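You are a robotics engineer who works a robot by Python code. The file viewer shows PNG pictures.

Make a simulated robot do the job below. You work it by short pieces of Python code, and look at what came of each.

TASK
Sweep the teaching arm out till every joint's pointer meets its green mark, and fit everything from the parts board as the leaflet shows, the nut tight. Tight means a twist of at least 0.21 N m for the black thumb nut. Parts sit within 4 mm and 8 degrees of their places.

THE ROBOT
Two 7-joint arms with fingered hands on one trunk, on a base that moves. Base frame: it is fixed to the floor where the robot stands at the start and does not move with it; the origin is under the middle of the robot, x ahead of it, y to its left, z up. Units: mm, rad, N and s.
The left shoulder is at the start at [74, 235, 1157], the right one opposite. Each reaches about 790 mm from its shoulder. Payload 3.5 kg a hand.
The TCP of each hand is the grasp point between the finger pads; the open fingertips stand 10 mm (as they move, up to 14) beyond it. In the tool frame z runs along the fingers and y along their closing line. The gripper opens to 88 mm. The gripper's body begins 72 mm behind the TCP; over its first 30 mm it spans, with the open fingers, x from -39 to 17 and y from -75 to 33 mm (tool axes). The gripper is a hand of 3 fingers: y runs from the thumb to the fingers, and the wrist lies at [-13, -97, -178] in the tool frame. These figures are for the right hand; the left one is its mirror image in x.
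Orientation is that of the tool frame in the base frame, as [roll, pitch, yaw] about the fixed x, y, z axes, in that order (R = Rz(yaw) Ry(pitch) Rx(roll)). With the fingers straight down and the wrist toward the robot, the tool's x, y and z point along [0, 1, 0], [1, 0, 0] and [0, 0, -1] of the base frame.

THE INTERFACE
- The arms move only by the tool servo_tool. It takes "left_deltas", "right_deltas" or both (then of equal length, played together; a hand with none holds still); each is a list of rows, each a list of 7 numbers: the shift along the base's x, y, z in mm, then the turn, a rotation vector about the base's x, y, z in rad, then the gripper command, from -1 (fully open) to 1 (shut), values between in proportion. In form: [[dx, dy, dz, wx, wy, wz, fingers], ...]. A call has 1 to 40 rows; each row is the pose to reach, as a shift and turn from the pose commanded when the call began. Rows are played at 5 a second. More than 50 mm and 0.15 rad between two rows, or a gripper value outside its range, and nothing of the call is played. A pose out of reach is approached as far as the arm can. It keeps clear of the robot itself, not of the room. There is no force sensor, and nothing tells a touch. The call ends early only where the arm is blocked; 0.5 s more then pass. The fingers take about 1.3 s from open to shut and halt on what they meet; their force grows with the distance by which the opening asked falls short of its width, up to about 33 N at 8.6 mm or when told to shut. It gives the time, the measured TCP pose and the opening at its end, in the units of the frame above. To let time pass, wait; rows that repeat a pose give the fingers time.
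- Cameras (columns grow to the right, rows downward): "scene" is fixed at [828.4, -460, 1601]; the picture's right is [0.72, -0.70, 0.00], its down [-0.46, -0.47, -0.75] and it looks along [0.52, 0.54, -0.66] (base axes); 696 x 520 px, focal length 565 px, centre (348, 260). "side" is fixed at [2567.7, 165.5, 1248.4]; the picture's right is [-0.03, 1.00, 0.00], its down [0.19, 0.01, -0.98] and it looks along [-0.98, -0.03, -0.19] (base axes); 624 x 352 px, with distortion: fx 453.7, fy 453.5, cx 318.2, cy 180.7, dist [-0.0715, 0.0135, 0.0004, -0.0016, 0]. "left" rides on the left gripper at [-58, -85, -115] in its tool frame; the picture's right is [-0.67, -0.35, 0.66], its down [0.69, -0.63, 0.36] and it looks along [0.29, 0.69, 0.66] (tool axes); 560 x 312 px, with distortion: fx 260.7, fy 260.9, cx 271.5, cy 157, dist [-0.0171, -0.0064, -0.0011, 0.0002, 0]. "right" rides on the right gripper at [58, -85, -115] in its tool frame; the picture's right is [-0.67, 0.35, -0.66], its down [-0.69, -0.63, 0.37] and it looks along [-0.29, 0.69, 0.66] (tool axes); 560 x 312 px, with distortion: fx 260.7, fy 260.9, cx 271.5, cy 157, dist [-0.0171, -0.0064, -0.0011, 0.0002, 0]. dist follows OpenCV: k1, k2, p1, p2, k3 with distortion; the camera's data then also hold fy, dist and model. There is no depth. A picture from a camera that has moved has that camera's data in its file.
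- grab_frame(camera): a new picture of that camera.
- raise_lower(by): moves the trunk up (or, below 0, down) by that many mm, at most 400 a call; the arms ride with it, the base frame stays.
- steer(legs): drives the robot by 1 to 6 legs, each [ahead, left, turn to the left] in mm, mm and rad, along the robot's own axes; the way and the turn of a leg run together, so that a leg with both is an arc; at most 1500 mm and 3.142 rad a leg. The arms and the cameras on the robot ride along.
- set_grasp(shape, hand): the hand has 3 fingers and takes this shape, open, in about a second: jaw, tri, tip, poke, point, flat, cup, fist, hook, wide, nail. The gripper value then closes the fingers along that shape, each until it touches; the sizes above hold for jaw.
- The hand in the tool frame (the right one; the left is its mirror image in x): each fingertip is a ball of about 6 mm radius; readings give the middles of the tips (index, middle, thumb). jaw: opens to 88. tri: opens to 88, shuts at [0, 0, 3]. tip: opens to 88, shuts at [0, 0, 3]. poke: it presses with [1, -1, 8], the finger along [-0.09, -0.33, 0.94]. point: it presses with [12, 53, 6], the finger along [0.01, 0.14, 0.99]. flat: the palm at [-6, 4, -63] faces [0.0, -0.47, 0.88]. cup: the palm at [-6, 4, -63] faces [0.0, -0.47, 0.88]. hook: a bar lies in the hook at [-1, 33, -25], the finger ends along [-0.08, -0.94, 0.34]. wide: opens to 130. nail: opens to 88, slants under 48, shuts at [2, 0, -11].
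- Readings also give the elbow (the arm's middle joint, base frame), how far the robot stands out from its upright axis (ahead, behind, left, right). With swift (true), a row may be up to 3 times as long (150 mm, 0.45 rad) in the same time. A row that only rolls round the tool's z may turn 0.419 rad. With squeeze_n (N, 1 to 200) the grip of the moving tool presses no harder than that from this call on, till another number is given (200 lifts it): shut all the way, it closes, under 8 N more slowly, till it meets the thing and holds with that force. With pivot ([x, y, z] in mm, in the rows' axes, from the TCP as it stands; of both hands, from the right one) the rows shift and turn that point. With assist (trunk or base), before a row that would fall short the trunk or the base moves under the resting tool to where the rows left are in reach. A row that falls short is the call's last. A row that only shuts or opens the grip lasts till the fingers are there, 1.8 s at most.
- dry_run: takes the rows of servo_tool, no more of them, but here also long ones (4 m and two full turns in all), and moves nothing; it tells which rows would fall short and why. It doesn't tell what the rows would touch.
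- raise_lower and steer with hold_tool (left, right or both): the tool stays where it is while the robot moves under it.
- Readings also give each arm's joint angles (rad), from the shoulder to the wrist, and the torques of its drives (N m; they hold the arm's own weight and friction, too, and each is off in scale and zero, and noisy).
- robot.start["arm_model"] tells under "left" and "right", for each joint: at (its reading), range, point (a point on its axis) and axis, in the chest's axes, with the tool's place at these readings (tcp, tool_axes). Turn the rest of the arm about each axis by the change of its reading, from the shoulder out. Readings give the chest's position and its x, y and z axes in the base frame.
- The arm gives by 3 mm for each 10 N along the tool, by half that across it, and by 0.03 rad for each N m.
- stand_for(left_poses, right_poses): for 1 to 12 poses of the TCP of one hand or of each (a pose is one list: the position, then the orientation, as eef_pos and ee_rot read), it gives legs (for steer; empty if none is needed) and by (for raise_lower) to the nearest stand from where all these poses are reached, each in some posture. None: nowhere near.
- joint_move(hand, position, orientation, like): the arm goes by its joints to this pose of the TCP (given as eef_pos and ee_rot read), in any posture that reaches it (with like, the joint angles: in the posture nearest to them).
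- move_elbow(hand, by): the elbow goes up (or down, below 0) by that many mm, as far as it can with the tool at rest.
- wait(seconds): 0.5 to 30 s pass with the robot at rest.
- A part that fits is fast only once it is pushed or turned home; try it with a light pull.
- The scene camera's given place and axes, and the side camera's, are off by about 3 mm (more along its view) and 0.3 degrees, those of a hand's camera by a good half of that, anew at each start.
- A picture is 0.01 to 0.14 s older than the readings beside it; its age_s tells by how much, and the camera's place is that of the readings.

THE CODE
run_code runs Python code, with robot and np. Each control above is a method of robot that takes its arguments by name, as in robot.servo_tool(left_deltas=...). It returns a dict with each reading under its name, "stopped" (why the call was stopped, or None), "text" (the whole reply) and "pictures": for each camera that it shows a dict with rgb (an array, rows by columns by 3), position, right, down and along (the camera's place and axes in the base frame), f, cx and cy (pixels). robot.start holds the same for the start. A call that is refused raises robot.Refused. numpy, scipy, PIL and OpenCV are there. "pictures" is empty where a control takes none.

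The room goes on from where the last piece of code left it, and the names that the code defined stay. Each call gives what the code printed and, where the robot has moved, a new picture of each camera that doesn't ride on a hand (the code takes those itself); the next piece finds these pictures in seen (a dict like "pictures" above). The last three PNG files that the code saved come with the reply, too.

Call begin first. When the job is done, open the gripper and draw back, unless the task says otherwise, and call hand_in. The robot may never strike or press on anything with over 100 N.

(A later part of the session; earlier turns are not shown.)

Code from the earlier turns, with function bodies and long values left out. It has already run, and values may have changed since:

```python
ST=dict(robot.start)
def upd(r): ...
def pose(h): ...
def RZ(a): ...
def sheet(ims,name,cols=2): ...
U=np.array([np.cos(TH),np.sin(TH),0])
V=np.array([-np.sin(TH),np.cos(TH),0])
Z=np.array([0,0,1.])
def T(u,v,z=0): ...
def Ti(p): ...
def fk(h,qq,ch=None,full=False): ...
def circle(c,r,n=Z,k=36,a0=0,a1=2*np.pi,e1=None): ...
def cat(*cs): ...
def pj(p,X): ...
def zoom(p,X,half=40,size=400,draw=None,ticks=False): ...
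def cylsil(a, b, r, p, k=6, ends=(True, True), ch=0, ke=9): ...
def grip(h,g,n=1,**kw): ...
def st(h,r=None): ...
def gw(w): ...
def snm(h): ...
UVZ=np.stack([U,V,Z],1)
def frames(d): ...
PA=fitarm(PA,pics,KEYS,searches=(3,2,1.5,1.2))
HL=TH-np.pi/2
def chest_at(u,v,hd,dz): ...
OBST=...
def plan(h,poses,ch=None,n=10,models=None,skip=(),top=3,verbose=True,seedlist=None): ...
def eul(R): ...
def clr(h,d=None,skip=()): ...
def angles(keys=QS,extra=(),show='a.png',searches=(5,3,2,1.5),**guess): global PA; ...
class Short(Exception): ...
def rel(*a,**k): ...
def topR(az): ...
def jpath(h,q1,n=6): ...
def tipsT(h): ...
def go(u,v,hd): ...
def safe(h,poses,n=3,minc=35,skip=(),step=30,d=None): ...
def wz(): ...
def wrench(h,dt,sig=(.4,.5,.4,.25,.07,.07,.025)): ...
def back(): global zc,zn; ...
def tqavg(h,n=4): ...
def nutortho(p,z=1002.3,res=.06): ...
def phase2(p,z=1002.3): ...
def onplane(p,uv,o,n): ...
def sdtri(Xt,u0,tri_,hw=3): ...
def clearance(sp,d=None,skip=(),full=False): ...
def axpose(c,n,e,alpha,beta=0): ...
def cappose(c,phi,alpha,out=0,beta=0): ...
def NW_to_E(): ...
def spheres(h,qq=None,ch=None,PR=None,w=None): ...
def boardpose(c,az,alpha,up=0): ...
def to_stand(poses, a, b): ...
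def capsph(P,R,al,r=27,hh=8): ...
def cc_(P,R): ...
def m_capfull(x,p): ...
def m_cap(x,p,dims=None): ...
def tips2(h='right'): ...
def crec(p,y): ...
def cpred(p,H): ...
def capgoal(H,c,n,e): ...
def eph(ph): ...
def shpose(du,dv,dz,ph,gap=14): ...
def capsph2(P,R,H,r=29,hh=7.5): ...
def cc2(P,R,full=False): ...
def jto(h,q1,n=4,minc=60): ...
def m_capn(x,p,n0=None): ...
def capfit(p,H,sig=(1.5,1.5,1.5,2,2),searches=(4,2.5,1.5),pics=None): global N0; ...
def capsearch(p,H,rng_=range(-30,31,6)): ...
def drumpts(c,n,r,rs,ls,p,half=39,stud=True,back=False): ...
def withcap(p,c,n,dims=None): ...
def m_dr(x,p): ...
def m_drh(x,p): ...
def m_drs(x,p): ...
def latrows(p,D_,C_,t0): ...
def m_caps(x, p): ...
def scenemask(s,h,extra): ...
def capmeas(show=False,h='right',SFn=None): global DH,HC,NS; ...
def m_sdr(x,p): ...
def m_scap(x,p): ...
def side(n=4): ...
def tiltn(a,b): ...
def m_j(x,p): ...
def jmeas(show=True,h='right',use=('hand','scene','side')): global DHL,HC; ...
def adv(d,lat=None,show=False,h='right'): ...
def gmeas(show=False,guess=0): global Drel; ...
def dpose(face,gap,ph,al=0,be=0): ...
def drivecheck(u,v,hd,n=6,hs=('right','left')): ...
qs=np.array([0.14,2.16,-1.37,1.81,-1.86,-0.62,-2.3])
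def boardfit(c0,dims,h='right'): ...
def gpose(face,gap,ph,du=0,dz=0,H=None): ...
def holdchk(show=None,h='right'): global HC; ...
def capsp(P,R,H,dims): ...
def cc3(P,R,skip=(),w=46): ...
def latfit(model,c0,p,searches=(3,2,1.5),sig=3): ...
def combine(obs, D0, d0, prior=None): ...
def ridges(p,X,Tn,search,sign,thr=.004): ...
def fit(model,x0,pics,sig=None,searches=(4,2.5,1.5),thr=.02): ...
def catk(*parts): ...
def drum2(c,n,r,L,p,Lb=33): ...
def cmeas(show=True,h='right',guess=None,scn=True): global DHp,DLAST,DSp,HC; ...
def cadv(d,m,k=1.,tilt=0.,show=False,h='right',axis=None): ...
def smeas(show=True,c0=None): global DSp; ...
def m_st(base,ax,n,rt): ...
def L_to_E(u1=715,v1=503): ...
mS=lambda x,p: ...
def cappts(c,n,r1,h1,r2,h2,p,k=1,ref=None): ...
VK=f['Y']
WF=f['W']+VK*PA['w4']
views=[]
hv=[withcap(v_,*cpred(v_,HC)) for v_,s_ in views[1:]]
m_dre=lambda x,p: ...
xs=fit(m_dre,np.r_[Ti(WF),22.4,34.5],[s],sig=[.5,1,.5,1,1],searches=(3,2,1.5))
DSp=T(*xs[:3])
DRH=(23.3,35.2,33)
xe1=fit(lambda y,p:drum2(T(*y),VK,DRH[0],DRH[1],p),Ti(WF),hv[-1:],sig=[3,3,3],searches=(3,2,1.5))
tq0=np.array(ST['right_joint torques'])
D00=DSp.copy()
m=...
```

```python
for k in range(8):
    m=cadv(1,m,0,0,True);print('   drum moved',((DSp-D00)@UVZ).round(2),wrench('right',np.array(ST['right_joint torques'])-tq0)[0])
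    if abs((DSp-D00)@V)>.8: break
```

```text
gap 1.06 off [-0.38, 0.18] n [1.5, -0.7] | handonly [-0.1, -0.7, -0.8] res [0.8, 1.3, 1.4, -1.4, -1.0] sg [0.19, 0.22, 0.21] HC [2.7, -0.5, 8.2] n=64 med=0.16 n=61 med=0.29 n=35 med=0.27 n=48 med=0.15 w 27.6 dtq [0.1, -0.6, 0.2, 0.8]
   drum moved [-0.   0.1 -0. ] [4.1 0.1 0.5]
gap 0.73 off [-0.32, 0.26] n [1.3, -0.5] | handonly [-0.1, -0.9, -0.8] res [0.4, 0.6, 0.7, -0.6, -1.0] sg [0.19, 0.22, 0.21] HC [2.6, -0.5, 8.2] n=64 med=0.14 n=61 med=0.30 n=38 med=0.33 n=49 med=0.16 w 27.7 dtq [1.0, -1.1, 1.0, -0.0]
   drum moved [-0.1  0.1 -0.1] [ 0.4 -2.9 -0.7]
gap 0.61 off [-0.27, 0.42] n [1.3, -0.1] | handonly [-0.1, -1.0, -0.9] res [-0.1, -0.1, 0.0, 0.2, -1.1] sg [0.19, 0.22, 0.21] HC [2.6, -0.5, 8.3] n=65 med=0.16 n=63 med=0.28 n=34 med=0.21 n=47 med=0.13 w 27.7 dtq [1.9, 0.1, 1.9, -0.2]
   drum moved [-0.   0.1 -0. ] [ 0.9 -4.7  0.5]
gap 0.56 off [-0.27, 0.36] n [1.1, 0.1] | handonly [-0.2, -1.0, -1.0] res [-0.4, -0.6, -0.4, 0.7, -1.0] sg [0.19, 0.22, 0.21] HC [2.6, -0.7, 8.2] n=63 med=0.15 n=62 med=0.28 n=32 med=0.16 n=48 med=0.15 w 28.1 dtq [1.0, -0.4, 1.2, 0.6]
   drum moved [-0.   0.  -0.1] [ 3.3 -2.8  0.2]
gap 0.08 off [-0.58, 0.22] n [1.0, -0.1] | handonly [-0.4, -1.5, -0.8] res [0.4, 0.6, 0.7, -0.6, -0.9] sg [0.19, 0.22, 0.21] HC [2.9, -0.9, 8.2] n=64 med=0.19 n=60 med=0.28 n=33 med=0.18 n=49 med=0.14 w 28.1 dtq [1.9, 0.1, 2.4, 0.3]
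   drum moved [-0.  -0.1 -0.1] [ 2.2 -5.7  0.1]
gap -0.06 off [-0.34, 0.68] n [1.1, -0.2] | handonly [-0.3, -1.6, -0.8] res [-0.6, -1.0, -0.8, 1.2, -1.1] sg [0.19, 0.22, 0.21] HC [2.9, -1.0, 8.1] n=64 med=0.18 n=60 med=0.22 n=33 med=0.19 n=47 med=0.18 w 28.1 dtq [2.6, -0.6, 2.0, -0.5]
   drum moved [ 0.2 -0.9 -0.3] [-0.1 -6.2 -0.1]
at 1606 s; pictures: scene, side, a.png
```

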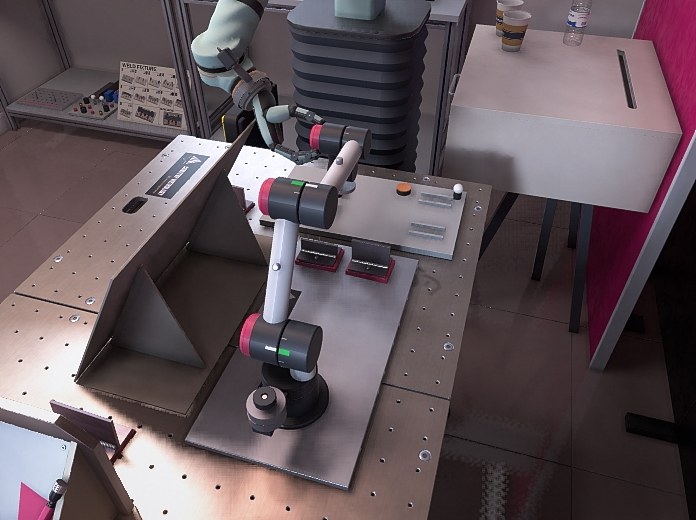

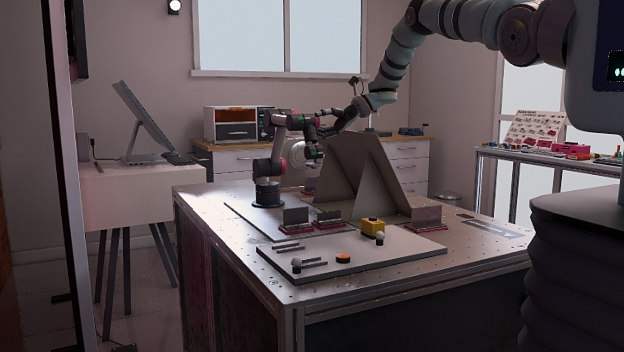

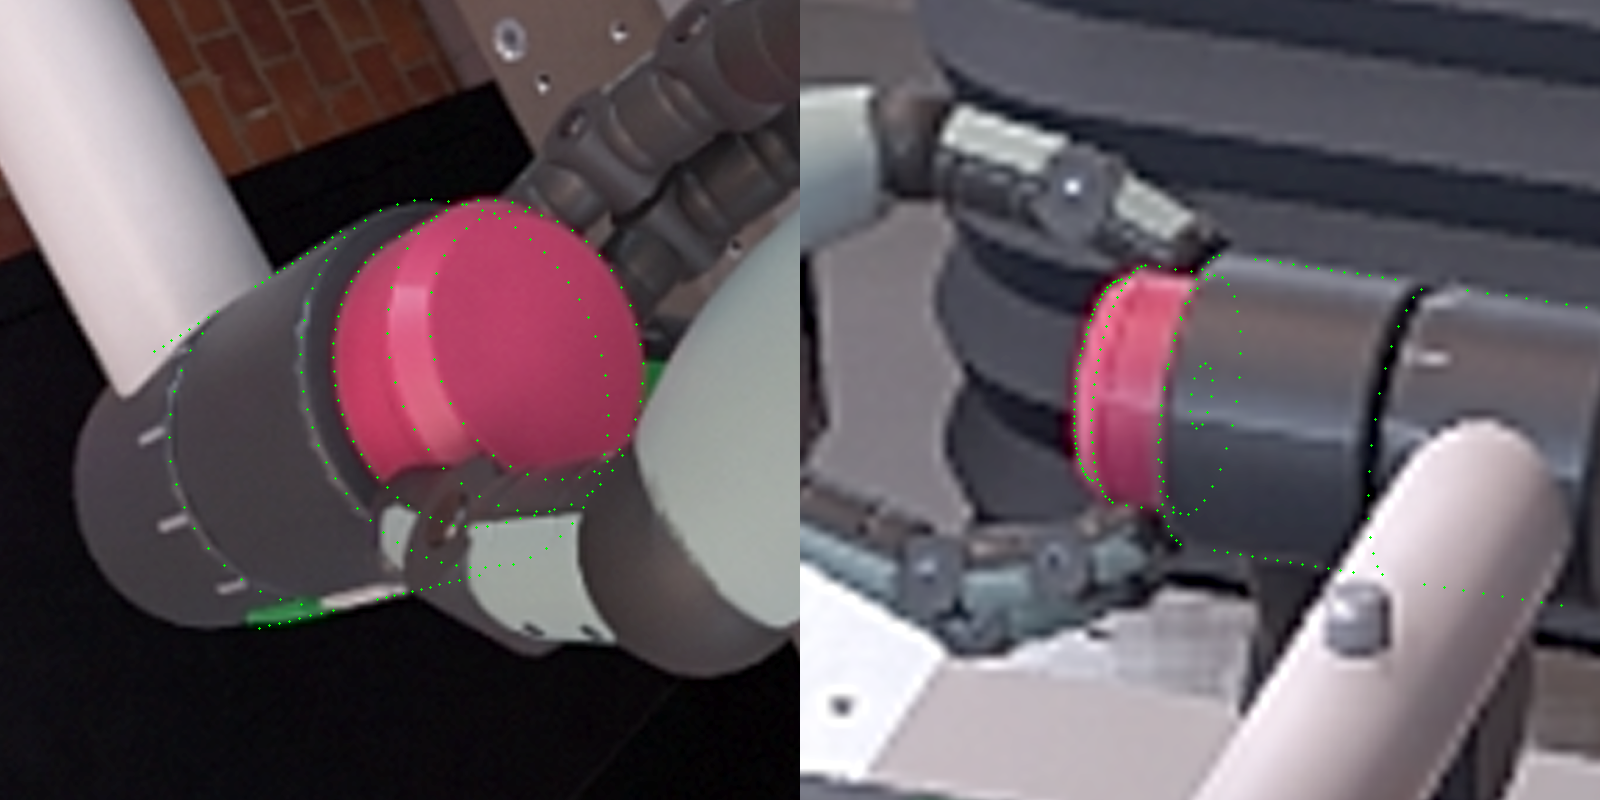

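```python
m=cadv(-3.5,m,0,0,False);print(wrench('right',np.array(ST['right_joint torques'])-tq0)[0])
grip('right',gw(44),n=4,squeeze_n=200);ims=[smeas()]
rel('right',VK*2,tf=False,n=2)
grip('right',1,n=12,squeeze_n=1.5);print(np.array(ST['right_fingertips']),ST['right_grip_width']);tq0=np.array(ST['right_joint torques']);ims.append(smeas())
for k in range(3):
    rel('right',VK*1.5,tf=False,n=3,quiet=True);im=smeas();F_=wrench('right',np.array(ST['right_joint torques'])-tq0)[0];print(Ti(pose('right')[0]),F_,ST['right_grip_width'])
ims.append(im)
sheet(ims,'a.png',3)
```

```text
gap -0.11 off [-0.38, 0.49] n [1.1, -0.2] | handonly [-0.3, -1.6, -0.8] res [-0.3, -0.4, -0.3, 0.6, -1.0] sg [0.19, 0.22, 0.21] HC [2.9, -1.0, 8.2] n=65 med=0.20 n=60 med=0.21 n=33 med=0.15 n=48 med=0.19 w 28.1 dtq [-0.4, -0.6, 0.1, -0.5]
[-0.6  0.7  0.7]
scene gap -0.01 tilt [0.1, -0.4] n=70 med=0.23 drum [-406.7  255.2 1176.4]
right T [-406.1  266.7 1175.4] rpy [-1.564, -0.438, -2.652] w 44.6 stop None
[[  8.8  21.3   2.9]
 [ -7.1  20.8   3.2]
 [ -0.4 -23.9   2.9]] 32.4
scene gap -0.17 tilt [0.1, -0.3] n=37 med=0.17 drum [-406.7  255.2 1176.4]
scene gap -0.19 tilt [0.1, -0.3] n=37 med=0.16 drum [-406.7  255.2 1176.5]
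[-406.   267.2 1175.3] [-0.1  3.4  1. ] 32.6
scene gap -0.15 tilt [0.1, -0.3] n=39 med=0.19 drum [-406.7  255.2 1176.5]
[-406.7  267.  1175.5] [0.5 3.3 1.1] 32.6
scene gap -0.15 tilt [0.1, -0.2] n=37 med=0.18 drum [-406.7  255.3 1176.5]
[-405.7  267.8 1174.9] [-1.2  2.1  0.2] 32.6
at 1614 s; pictures: scene, side, a.png
```

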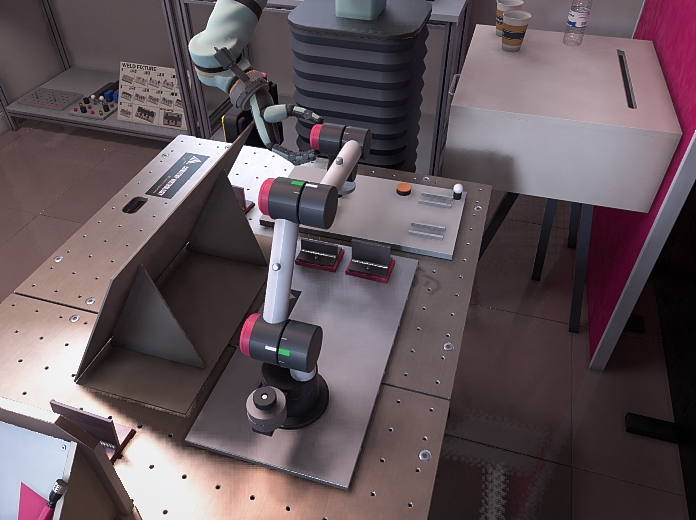

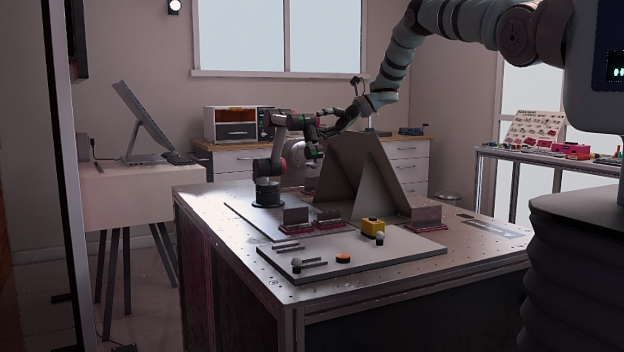

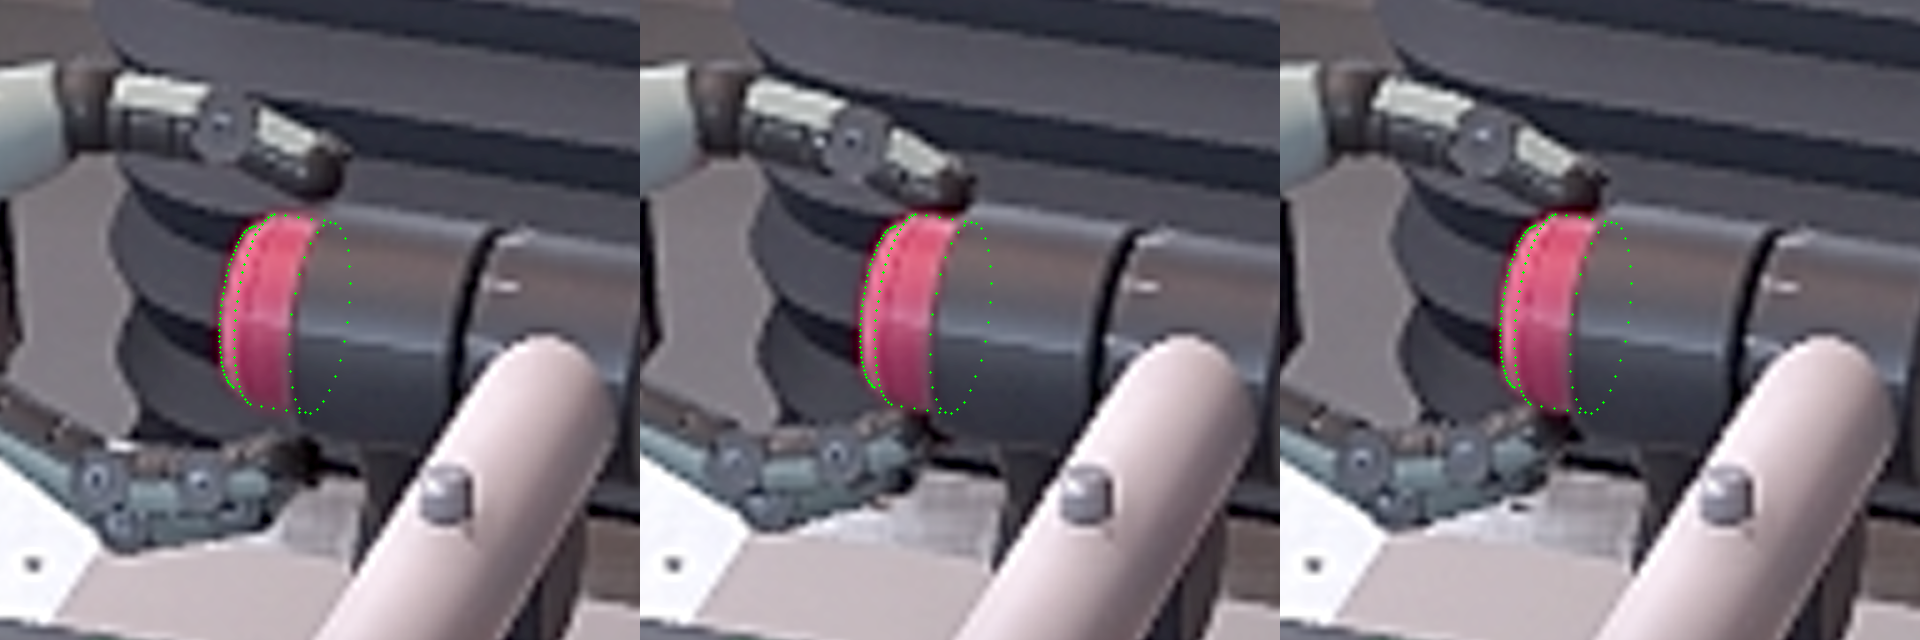

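```python
rel('right',-VK*3,tf=False,n=2,quiet=True)
grip('right',gw(48),n=4,squeeze_n=200)
rel('right',VK*19,tf=False,n=5);_=smeas();print(clr('right',PA,['s3']))
OBST['capS']=(tuple(Ti(WF+VK*8)),(19,8,19))
rel('right',(0,3,30),n=4);print(clr('right',PA))
rel('right',(10,5,60),n=4);print(clr('right',PA))
angles(['q1','q2','q3','q4'],show=None);f=frames(PA);VK=f['Y'];PB_=dict(PA)
m2=(f['E']+f['W'])/2+f['Y']*PA['y2'];n2=-f['R3'][:,0];M2=m2+f['R3'][:,2]*-1.5+n2*PA['rt2'];print(Ti(M2),n2@UVZ)
qc=np.array(ST['right_joint angles']);print(qc)
for u0,v0 in ((380,403),(340,403)):
  for az in (0,20,40,60,80):
    print('mk',u0,az,end=' ');plan('right',[(M2+Z*75,topR(az)),(M2+Z*25,topR(az))],chest_at(u0,v0,HL,200),models=[PA]*2,top=1,skip=['m2'],seedlist=[qs,qc,np.array([1.46,2.26,-1.8,1.08,2.24,-0.95,0.39]),np.array([0,2.1,-1.4,1.,-2.5,-1.,-1.])])
```

```text
right T [-405.1  285.6 1174. ] rpy [-1.565, -0.437, -2.653] w 46.7 stop None
scene gap 0.10 tilt [0.0, -0.6] n=72 med=0.26 drum [-406.6  255.3 1176.6]
(14, 'leaflet', 'body')
right T [-406.2  288.8 1205.4] rpy [-1.564, -0.438, -2.654] w 46.7 stop None
(36, 'leaflet', 'body')
right T [-395.9  294.6 1265.7] rpy [-1.566, -0.438, -2.655] w 46.7 stop None
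(72, 'capS', 'knuckle')
{'q1': 0.2, 'q2': 31.7, 'q3': 59.4, 'q4': 60.0, 'q5': 0, 'q6': 30} n=446 med=0.31
[-492.2  201.7 1192.6] [0. 0. 1.]
[-0.3  2.1 -1.7  1.2 -1.2 -1.6  1. ]
mk 380 0   margin 0.50 (59, 't2', 'knuckle') [1.19, 2.07, -1.63, 0.84, 2.1, -1.12, 1.02] -> [1.12, 2.04, -1.75, 0.91, 2.14, -0.93, 1.03] elbowT [-141.  349. 1454.]
mk 380 20   margin 0.46 (60, 't2', 'knuckle') [1.46, 2.1, -1.86, 0.8, 2.29, -1.02, 0.47] -> [1.44, 2.08, -2.05, 0.86, 2.39, -0.82, 0.41] elbowT [-142.  362. 1448.]
mk 380 40   margin 0.30 (61, 't2', 'knuckle') [-0.52, 2.04, -0.87, 0.53, -2.44, -1.09, -0.4] -> [-0.53, 2.0, -0.77, 0.64, -2.56, -0.92, -0.49] elbowT [-142.  318. 1446.]
mk 380 60   none
mk 380 80   none
mk 340 0   margin 0.34 (59, 't2', 'knuckle') [1.12, 2.22, -1.55, 1.17, 1.98, -1.11, 1.23] -> [1.09, 2.18, -1.66, 1.22, 1.93, -0.94, 1.27] elbowT [-167.  385. 1479.]
mk 340 20   margin 0.30 (60, 't2', 'knuckle') [1.33, 2.27, -1.7, 1.15, 2.11, -0.97, 0.7] -> [1.32, 2.23, -1.85, 1.19, 2.09, -0.78, 0.69] elbowT [-167.  405. 1469.]
mk 340 40   margin 0.29 (61, 't2', 'knuckle') [1.68, 2.27, -1.87, 1.01, 2.29, -1.06, 0.16] -> [1.74, 2.27, -2.07, 1.05, 2.3, -0.89, 0.09] elbowT [-175.  412. 1441.]
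mk 340 60   margin 0.43 (63, 't2', 'knuckle') [-0.2, 2.14, -1.26, 0.75, -2.13, -1.23, -0.84] -> [-0.22, 2.08, -1.2, 0.83, -2.17, -1.09, -0.96] elbowT [-170.  320. 1476.]
mk 340 80   none
at 1621 s; pictures: scene, side
```

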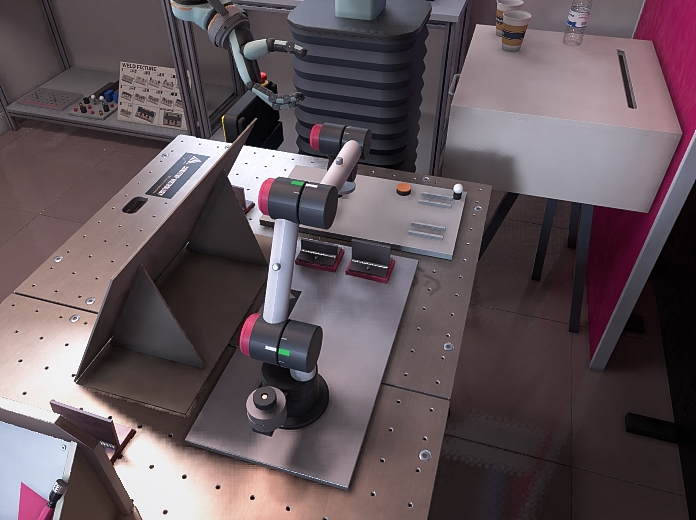

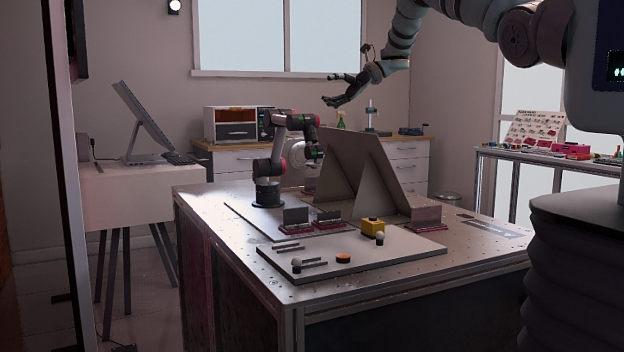

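```python
MA=T(-162,313,895)
if drivecheck(590,460,HL)>35: go(590,460,HL)
r=plan('right',[boardpose(MA,85,0,170),boardpose(MA,85,0,75),boardpose(MA,85,0,10)],chest_at(540,450,HL,200),models=[PA]*3,top=1,skip=['mkA'],seedlist=[qs]);QP=r[0][2]
jpath('right',QP,6)
jto('right',QP,n=6,minc=50)
if drivecheck(540,450,HL)>45: go(540,450,HL)
grip('right',gw(50),n=3)
views=[]
for du,dv,up in ((-40,50,110),(10,40,80),(0,0,65)):
    tg=boardpose(MA+U*du+V*dv,85,0,up);safe('right',[tg],n=2,minc=20,skip=['mkA']);views.append(snm('right'))
sheet([v['rgb'] for v in views],'a.png',2)
sheet([zoom(v,MA+Z*17,40,640) for v in views],'b.png',3)
```

```text
[(29, 'capS', 'tip'), (37, 'capS', 'tip'), (55, 'capS', 'tip'), (76, 'leaflet', 'finger'), (77, 'leaflet', 'finger'), (87, 'leaflet', 'finger'), (103, 'leaflet', 'finger')]
  margin 0.49 (17, 'scanner', 'body') [0.01, 2.07, -1.56, 1.46, -1.77, -1.06, -2.03] -> [0.03, 1.59, -1.52, 1.09, -1.78, -0.94, -2.15] elbowT [  21.  384. 1462.]
  tcp [-396.  298. 1267.] elb [-106.  390. 1486.] (72, 'capS', 'knuckle')
  tcp [-373.  287. 1239.] elb [-106.  391. 1484.] (55, 'capS', 'knuckle')
  tcp [-350.  280. 1208.] elb [-107.  392. 1482.] (34, 'capS', 'knuckle')
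  tcp [-328.  277. 1176.] elb [-108.  393. 1481.] (13, 'capS', 'knuckle')
  tcp [-311.  275. 1145.] elb [-109.  393. 1479.] (14, 'capS', 'knuckle')
  tcp [-299.  273. 1118.] elb [-109.  394. 1478.] (35, 'j5', 'knuckle')
  tcp [-293.  268. 1096.] elb [-110.  394. 1476.] (48, 'j6', 'knuckle')
right T [-373.5  287.  1238. ] rpy [-1.791, -0.728, -2.276] w 46.7 stop None
  q [-0.328, 2.098, -1.6, 1.244, -1.239, -1.527, 0.476] elbow [-105.  385. 1485.]
    (58, 'capS', 'knuckle')
right T [-349.4  282.7 1207.4] rpy [-2.234, -0.903, -1.668] w 46.7 stop None
  q [-0.349, 2.089, -1.541, 1.281, -1.3, -1.47, -0.017] elbow [-105.  384. 1480.]
    (42, 'capS', 'knuckle')
Traceback (most recent call last):
  File "code285", line 5, in <module>
    jto('right',QP,n=6,minc=50)
    ~~~^^^^^^^^^^^^^^^^^^^^^^^^
  File "code201", line 5, in jto
    if c[0]<minc: raise Short('clearance')
                  ^^^^^^^^^^^^^^^^^^^^^^^^
Short: clearance
at 1623 s; pictures: scene, side
```

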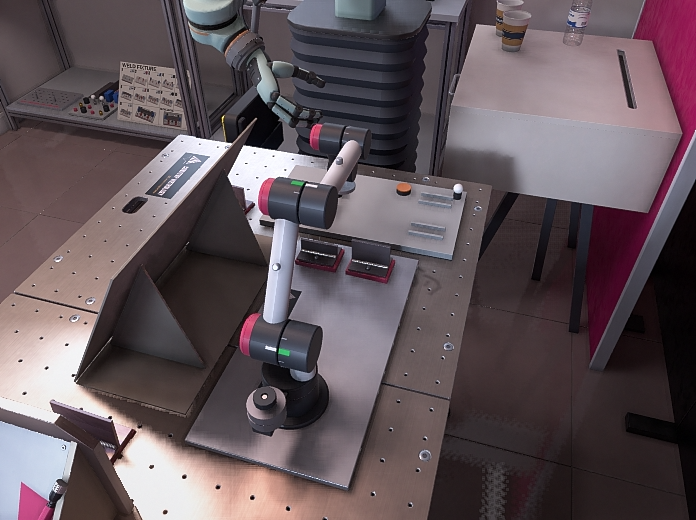

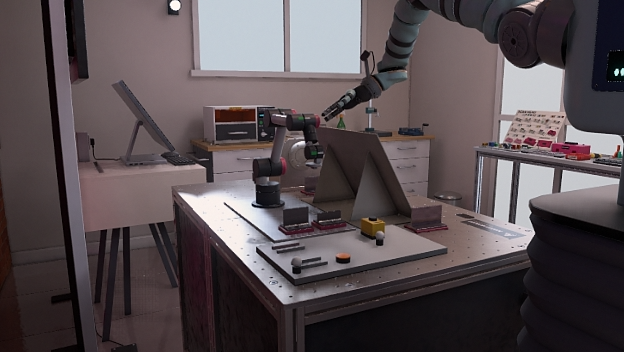

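```python
print(tipsT('right'),clearance(spheres('right',PR=pose('right'),w=47),PA,(),True))
im=smeas();angles(['q1','q2','q3','q4'],show=None);sheet([im,zoom(side(),WF,40,640)],'a.png',2)
drivecheck(590,460,HL,n=10)
```

```text
[[-375.9  271.5 1199.4]
 [-371.5  279.2 1186.4]
 [-322.2  285.1 1220.5]] [(5, 'capS', 'tip'), (16, 'wr', 'tip'), (27, 'j5', 'tip'), (27, 's3', 'finger')]
scene gap 0.17 tilt [0.1, -0.5] n=72 med=0.31 drum [-406.6  255.2 1176.6]
{'q1': 0.2, 'q2': 31.7, 'q3': 59.3, 'q4': 59.9, 'q5': 0, 'q6': 30} n=446 med=0.32
[(-5, 'capS', 'tip'), (12, 'capS', 'finger'), (28, 'capS', 'finger'), (46, 'capS', 'finger'), (62, 'leaflet', 'body'), (64, 'leaflet', 'knuckle'), (67, 'leaflet', 'knuckle'), (73, 'leaflet', 'knuckle'), (82, 'leaflet', 'finger'), (93, 'leaflet', 'finger'), (106, 'leaflet', 'finger')]
at 1623 s; pictures: a.png
```

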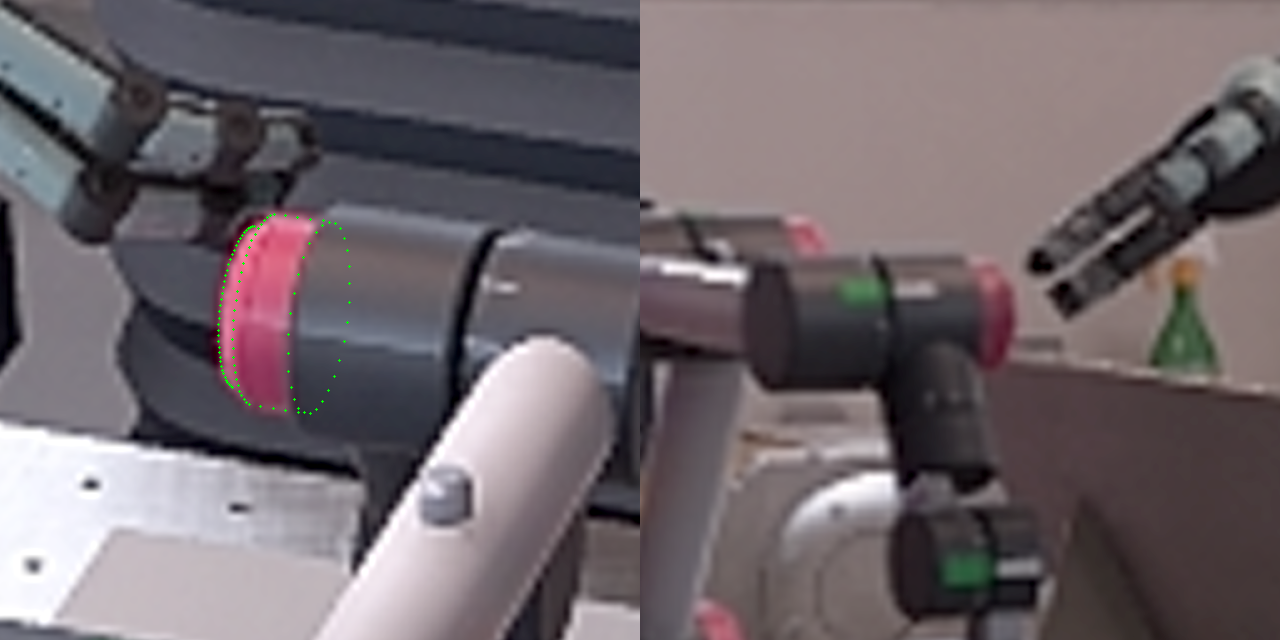

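```python
def clr(h,d=None,skip=()):
    w=max(ST[h+'_grip_width'],0) if ST[h+'_shape']!='fist' else None
    return clearance(spheres(h,np.array(ST[h+'_joint angles']),w=w),d,skip)
def drivecheck(u,v,hd,n=8,hs=('right','left'),skip=()):
    x,y,h0=ST['robot x, y, heading'];b0=np.array([x,y,0]);b1=T(u,v,0);out=[]
    for t in np.linspace(0,1,n+1):
        b=b0+(b1-b0)*t;Rz=RZ((hd-h0)*t);c=(999,)
        for h in hs:
            sp=[(b+Rz@(s[0]-b0),s[1],s[2]) for s in spheres(h,np.array(ST[h+'_joint angles']),w=max(ST[h+'_grip_width'],20))]
            c=min(c,clearance(sp,PA,skip))
        out.append(c)
    print('drive clearance',min(out));return min(out)[0]
def gos(u,v,hd,minc=35,skip=()):
    if drivecheck(u,v,hd,skip=skip)<minc: raise Short('drive clearance')
    go(u,v,hd)
def jpath(h,q1,n=6,quiet=False):
    q0=np.array(ST[h+'_joint angles']);cs=[]
    for t in np.linspace(0,1,n+1):
        q=q0+(np.array(q1)-q0)*t;P,R,pts,_=fk(h,q,None,True);c=clearance(spheres(h,q,w=max(ST[h+'_grip_width'],20)),PA);cs.append(c)
        if not quiet: print('  tcp',Ti(P).round(),'elb',Ti(pts[3]).round(),c)
    print('joint path clearance',min(cs));return min(cs)[0]
def jgo(h,q1,n=6,minc=55):
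    if jpath(h,q1,12,True)<minc: raise Short('joint path clearance')
    for k in range(n,0,-1):
        q0=np.array(ST[h+'_joint angles']);q=q0+(np.array(q1)-q0)/k;P,R=fk(h,q)
        upd(robot.joint_move(hand=h,position=[float(a) for a in P],orientation=eul(R),like=[float(a) for a in q]));c=clr(h,PA)
        if c[0]<minc-15: raise Short('clearance '+str(c))
    st(h);print(ST[h+'_joint angles'],c)
rel('right',(35,0,15),n=4);print(clr('right',PA))
gos(590,460,HL,30)
jgo('right',QP,n=5)
gos(540,450,HL)
grip('right',gw(50),n=3)
views=[]
for du,dv,up in ((-40,50,120),(10,40,80),(0,0,65)):
    tg=boardpose(MA+U*du+V*dv,85,0,up);safe('right',[tg],n=2,minc=20,skip=['mkA']);views.append(snm('right'))
sheet([v['rgb'] for v in views],'a.png',2)
sheet([zoom(v,MA+Z*17,40,640) for v in views],'b.png',3)
```

```text
right T [-313.3  284.1 1223. ] rpy [-2.231, -0.902, -1.674] w 46.7 stop None
(37, 'capS', 'finger')
drive clearance (37, 'capS', 'finger')
base [2113.6, 767.5, -1.074] T [591.8 460.4   0. ] None t 1625.9
joint path clearance (150, 'leaflet', 'knuckle')
right T [-113.   328.6 1096.7] rpy [3.002, -0.011, 0.412] w 46.7 stop None
[-0.073, 2.075, -1.508, 1.457, -1.738, -1.086, -2.025] (156, 'scanner', 'tip')
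drive clearance (124, 'leaflet', 'ring')
base [2070.8, 734.6, -1.08] T [538.5 451.8   0. ] None t 1632.0
   [-183.0, 340.0, 1058.0] (93, 'leaflet', 'ring') elb [7.0, 440.0, 1439.0] mg 0.62
   [-204.0, 364.0, 1017.0] (55, 'scanner', 'tip') elb [0.0, 449.0, 1399.0] mg 0.76
[-0.11, 1.801, -1.511, 1.108, -1.915, -1.049, -1.909]
   [-177.0, 359.0, 996.0] (37, 'scanner', 'tip') elb [-1.0, 445.0, 1400.0] mg 0.75
   [-151.0, 352.0, 981.0] (38, 'scanner', 'tip') elb [2.0, 443.0, 1402.0] mg 0.76
[-0.105, 1.808, -1.48, 1.337, -1.815, -0.894, -2.183]
   [-158.0, 333.0, 972.0] (30, 'scanner', 'tip') elb [-0.0, 442.0, 1386.0] mg 0.79
   [-160.0, 313.0, 963.0] (34, 'scanner', 'tip') elb [0.0, 441.0, 1379.0] mg 0.83
[-0.009, 1.74, -1.452, 1.246, -1.974, -0.773, -2.103]
at 1639 s; pictures: scene, side, a.png, b.png
```

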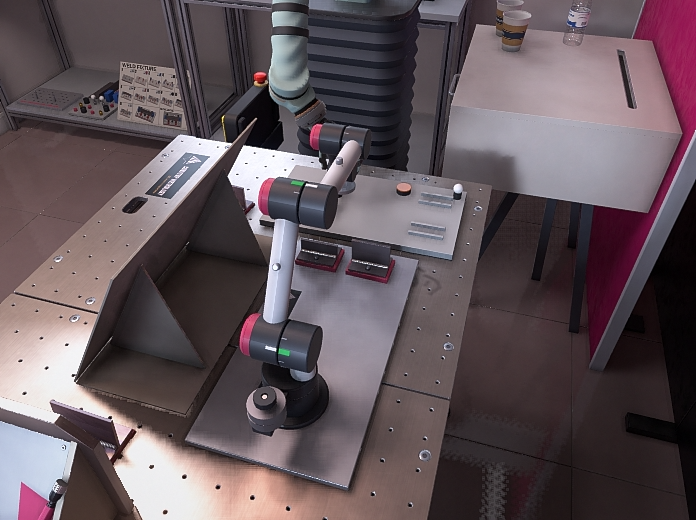

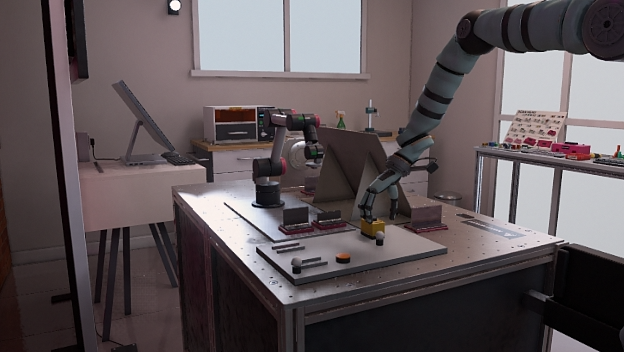

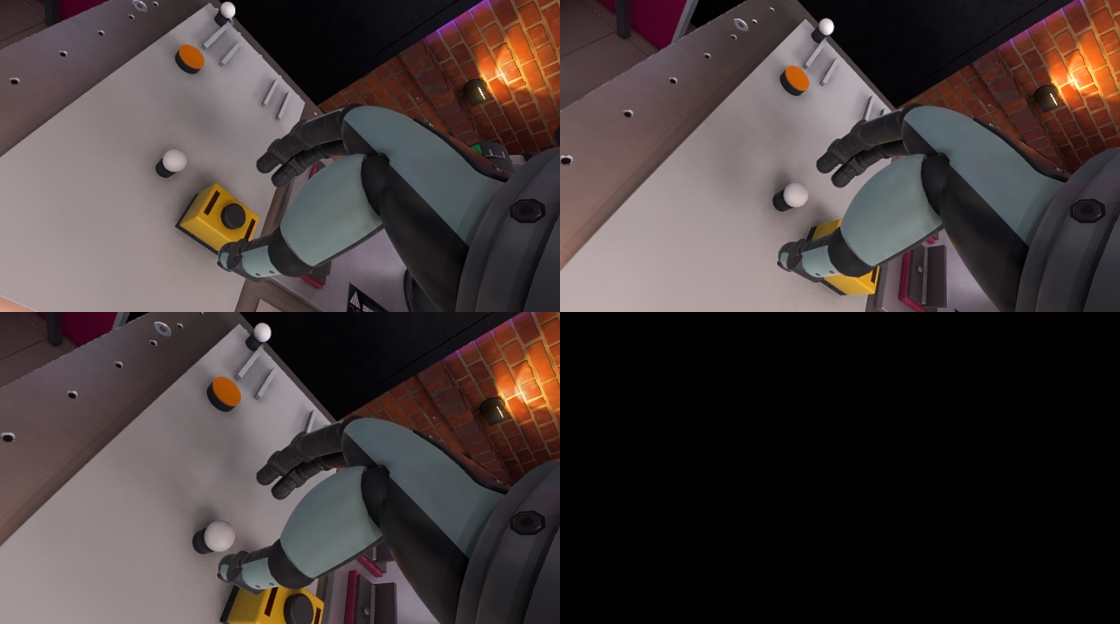

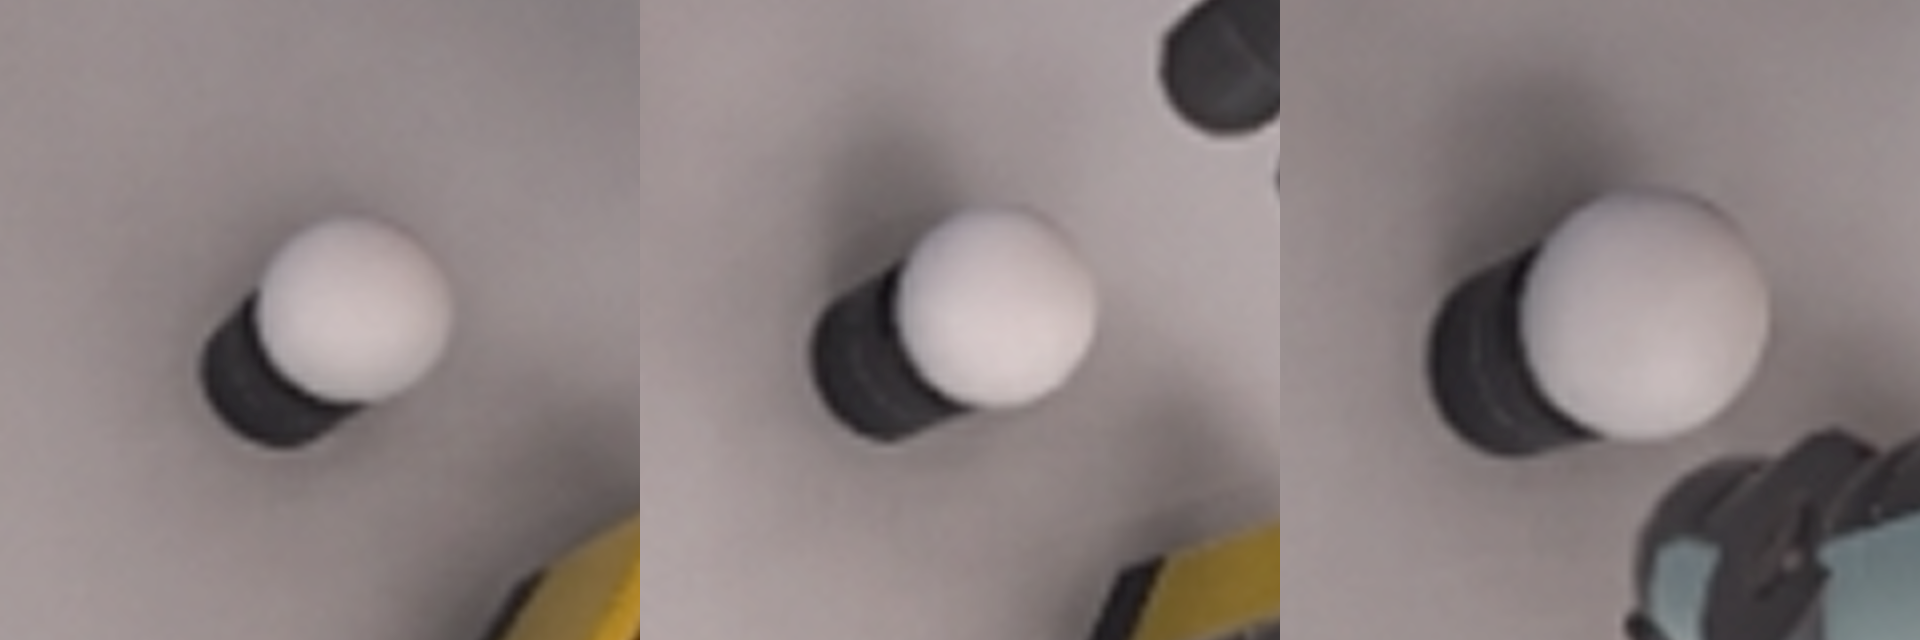

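```python
def sphsil(c,r,p,k=28):
    w=p['position']-c;d=np.linalg.norm(w);w/=d;return circle(c+w*r*r/d,r*np.sqrt(1-r*r/d/d),w,k)
def mkpts(c,n,dims,p):
    rs,hs,rb,hb=dims
    return cat(sphsil(c+n*hb,rb,p),cylsil(c,c+n*hs,rs,p,k=6,ends=(True,False),ke=14))
mK=lambda x,p:mkpts(T(*x[:3]),Z,(x[3],14,x[4],x[5]),p)
x=fit(mK,[-162,313,895,8.5,9.5,26],views,sig=[4,4,.5,2,2,4],searches=(6,4,3,2,1.5));print(x,fit.info)
sheet([zoom(v,MA+Z*17,40,640,mK(x,v)[0]) for v in views],'b.png',3)
xK=x;vsA=views
```

```text
[-163.9  311.5  891.8    8.8   10.2   23.1] n=150 med=0.28
at 1639 s; pictures: b.png
```

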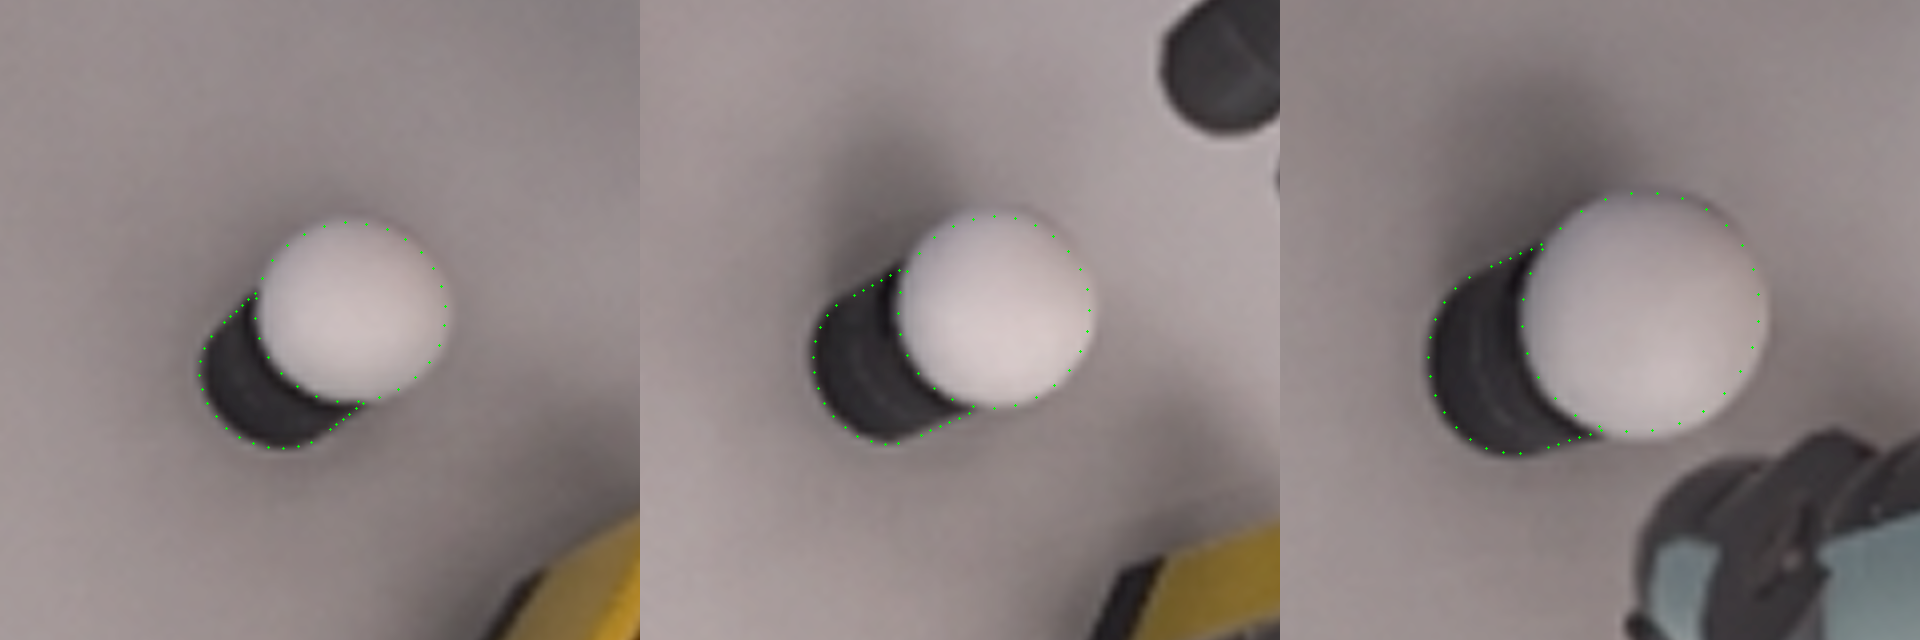

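```python
x=fit(mK,[-162.7,313,895.2,8.65,10.5,23.3],views,sig=[2,2,.02,.5,.3,1],searches=(1.5,1.2,1.),thr=.01);print(x,fit.info)
MK=(8.65,14,10.5,23.3);MA=T(*x[:3])
def mkboard(c0,h='right'):
    v_=snm(h);y=fit(lambda y,p:mkpts(T(*y),Z,MK,p),Ti(c0),[v_],sig=[3,3,.02],searches=(3,2,1.5));rel_=(T(*y)-v_['P'])@UVZ;print('marker',y,fit.info,'rel tcp',rel_.round(1));return v_,y,rel_
grip('right',gw(36),n=3)
safe('right',[boardpose(MA,85,0,44)],n=2,minc=10,skip=['mkA'],step=10)
v_,y,d=mkboard(MA)
rel('right',(d[0],d[1],-10),n=3,hold=1)
v_,y,d=mkboard(MA);print(tipsT('right'),np.array(ST['right_fingertips']))
sheet([zoom(v_,MA+Z*17,60,800,mkpts(T(*y),Z,MK,v_)[0]),zoom(side(),MA+Z*20,25,800)],'a.png',2)
```

```text
[-163.2  312.8  895.2    9.    10.1   21.8] n=149 med=0.39
   [-162.0, 313.0, 952.0] (29, 'scanner', 'tip') elb [-5.0, 436.0, 1370.0] mg 0.86
   [-164.0, 313.0, 942.0] (26, 'scanner', 'tip') elb [-6.0, 441.0, 1358.0] mg 0.87
[-0.005, 1.667, -1.454, 1.162, -1.99, -0.782, -2.087]
marker [-162.9  313.1  895.2] n=37 med=0.25 rel tcp [  1.4   0.1 -47.4]
right T [-163.1  312.3  934.2] rpy [-3.14, 0.003, 0.409] w 35.7 stop None
marker [-163.4  313.   895.2] n=33 med=0.39 rel tcp [ -0.5   0.2 -38.1]
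[[-157.7  287.8  931.2]
 [-172.2  289.6  931.9]
 [-161.2  336.4  931.1]] [[  7.5  24.    2.9]
 [ -7.1  23.5   2.3]
 [ -0.2 -24.1   3.1]]
at 1643 s; pictures: scene, side, a.png
```

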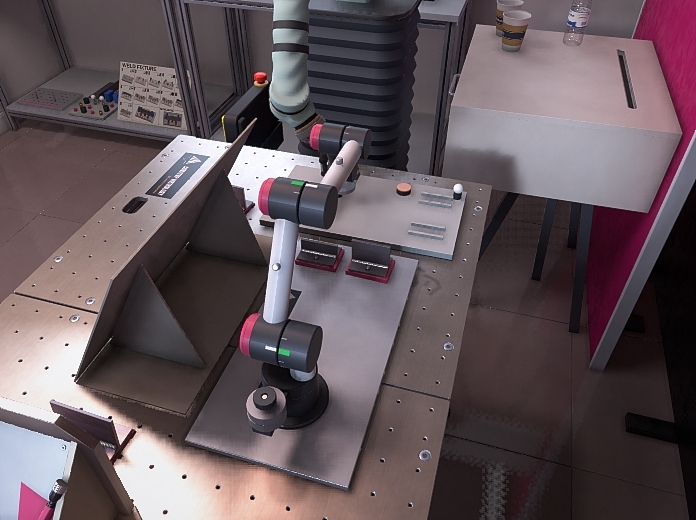

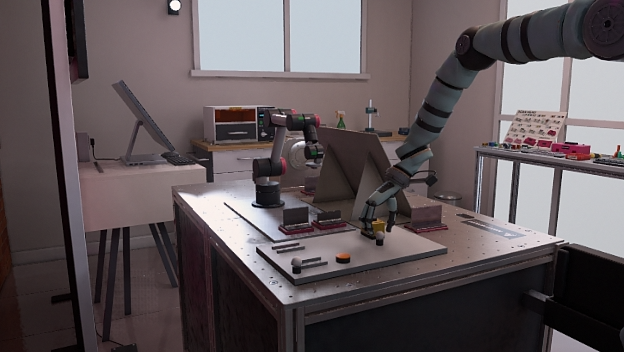

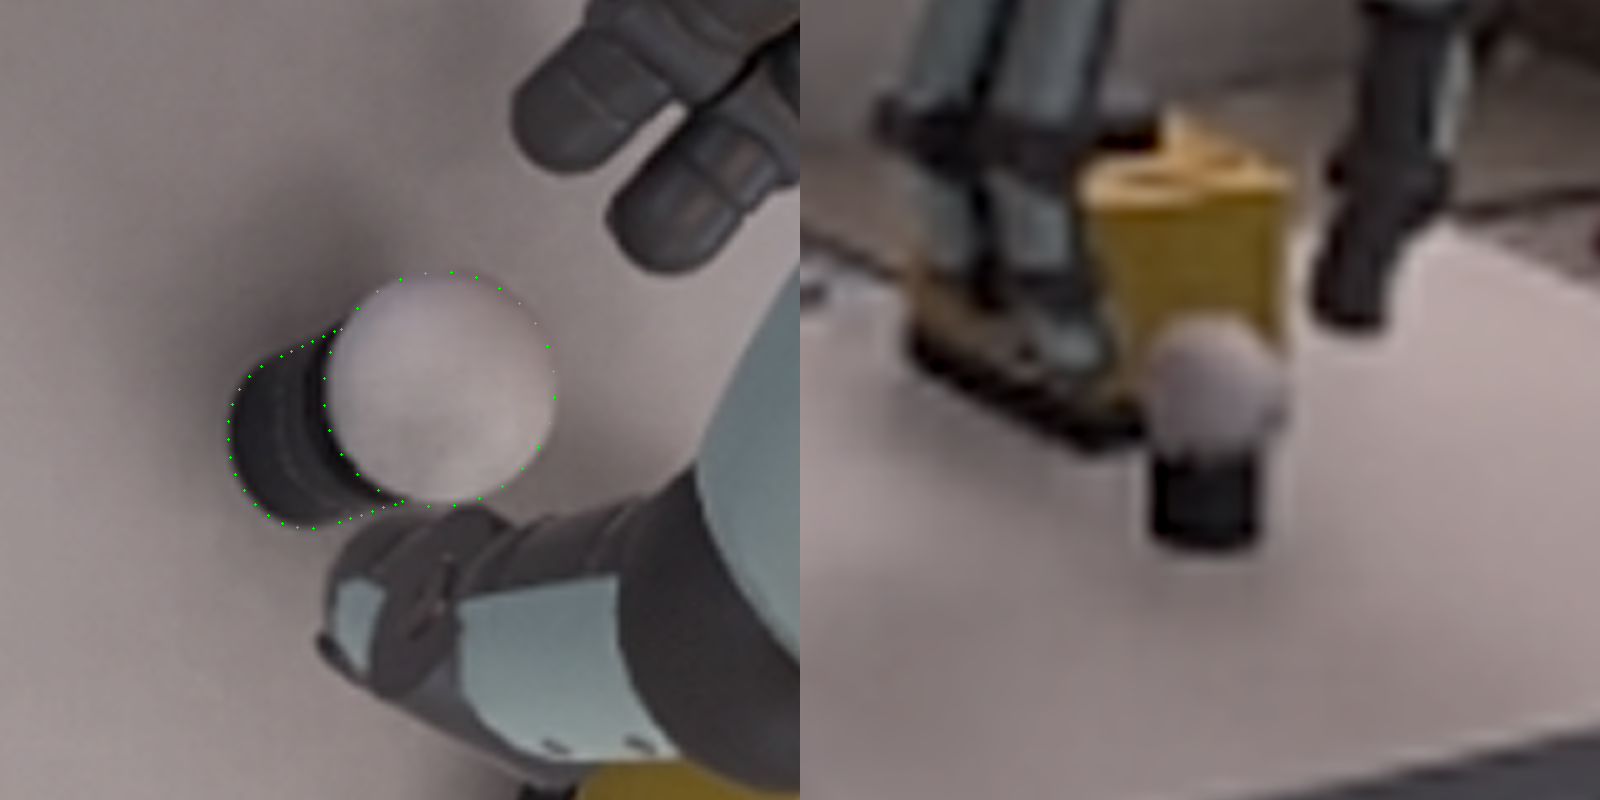

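```python
rel('right',(d[0],d[1],-13.2),n=4,hold=1);v_,y,d=mkboard(MA)
grip('right',1,n=8,squeeze_n=4);print(np.array(ST['right_fingertips']),ST['right_grip_width']);va=snm('right');sa=side()
grip('right',1,n=4,squeeze_n=10)
rel('right',(0,0,16),n=4);vb=snm('right');print(np.array(ST['right_fingertips']));sb=side()
cpx=pj(va,MA+Z*17)[0]
sheet([zoom(v_,cpx,50,600),zoom(va,cpx,50,600),zoom(vb,cpx,50,600),zoom(sa,MA+Z*25,20,600),zoom(sb,MA+Z*25,20,600)],'a.png',3)
```

```text
right T [-163.8  313.4  919.1] rpy [-3.14, 0.001, 0.411] w 35.7 stop None
marker [-163.9  312.4  895.2] n=24 med=0.31 rel tcp [ -0.3  -0.3 -24.2]
[[  7.6  10.6   2.4]
 [ -8.5  10.8   3. ]
 [  0.2 -14.2   2.6]] 12.7
right T [-161.9  312.5  935.4] rpy [-3.138, 0.003, 0.409] w 11.1 stop None
[[  7.6  10.6   2.4]
 [ -7.3   8.9   3.1]
 [ -0.3 -12.5   2.7]]
at 1649 s; pictures: scene, side, a.png
```

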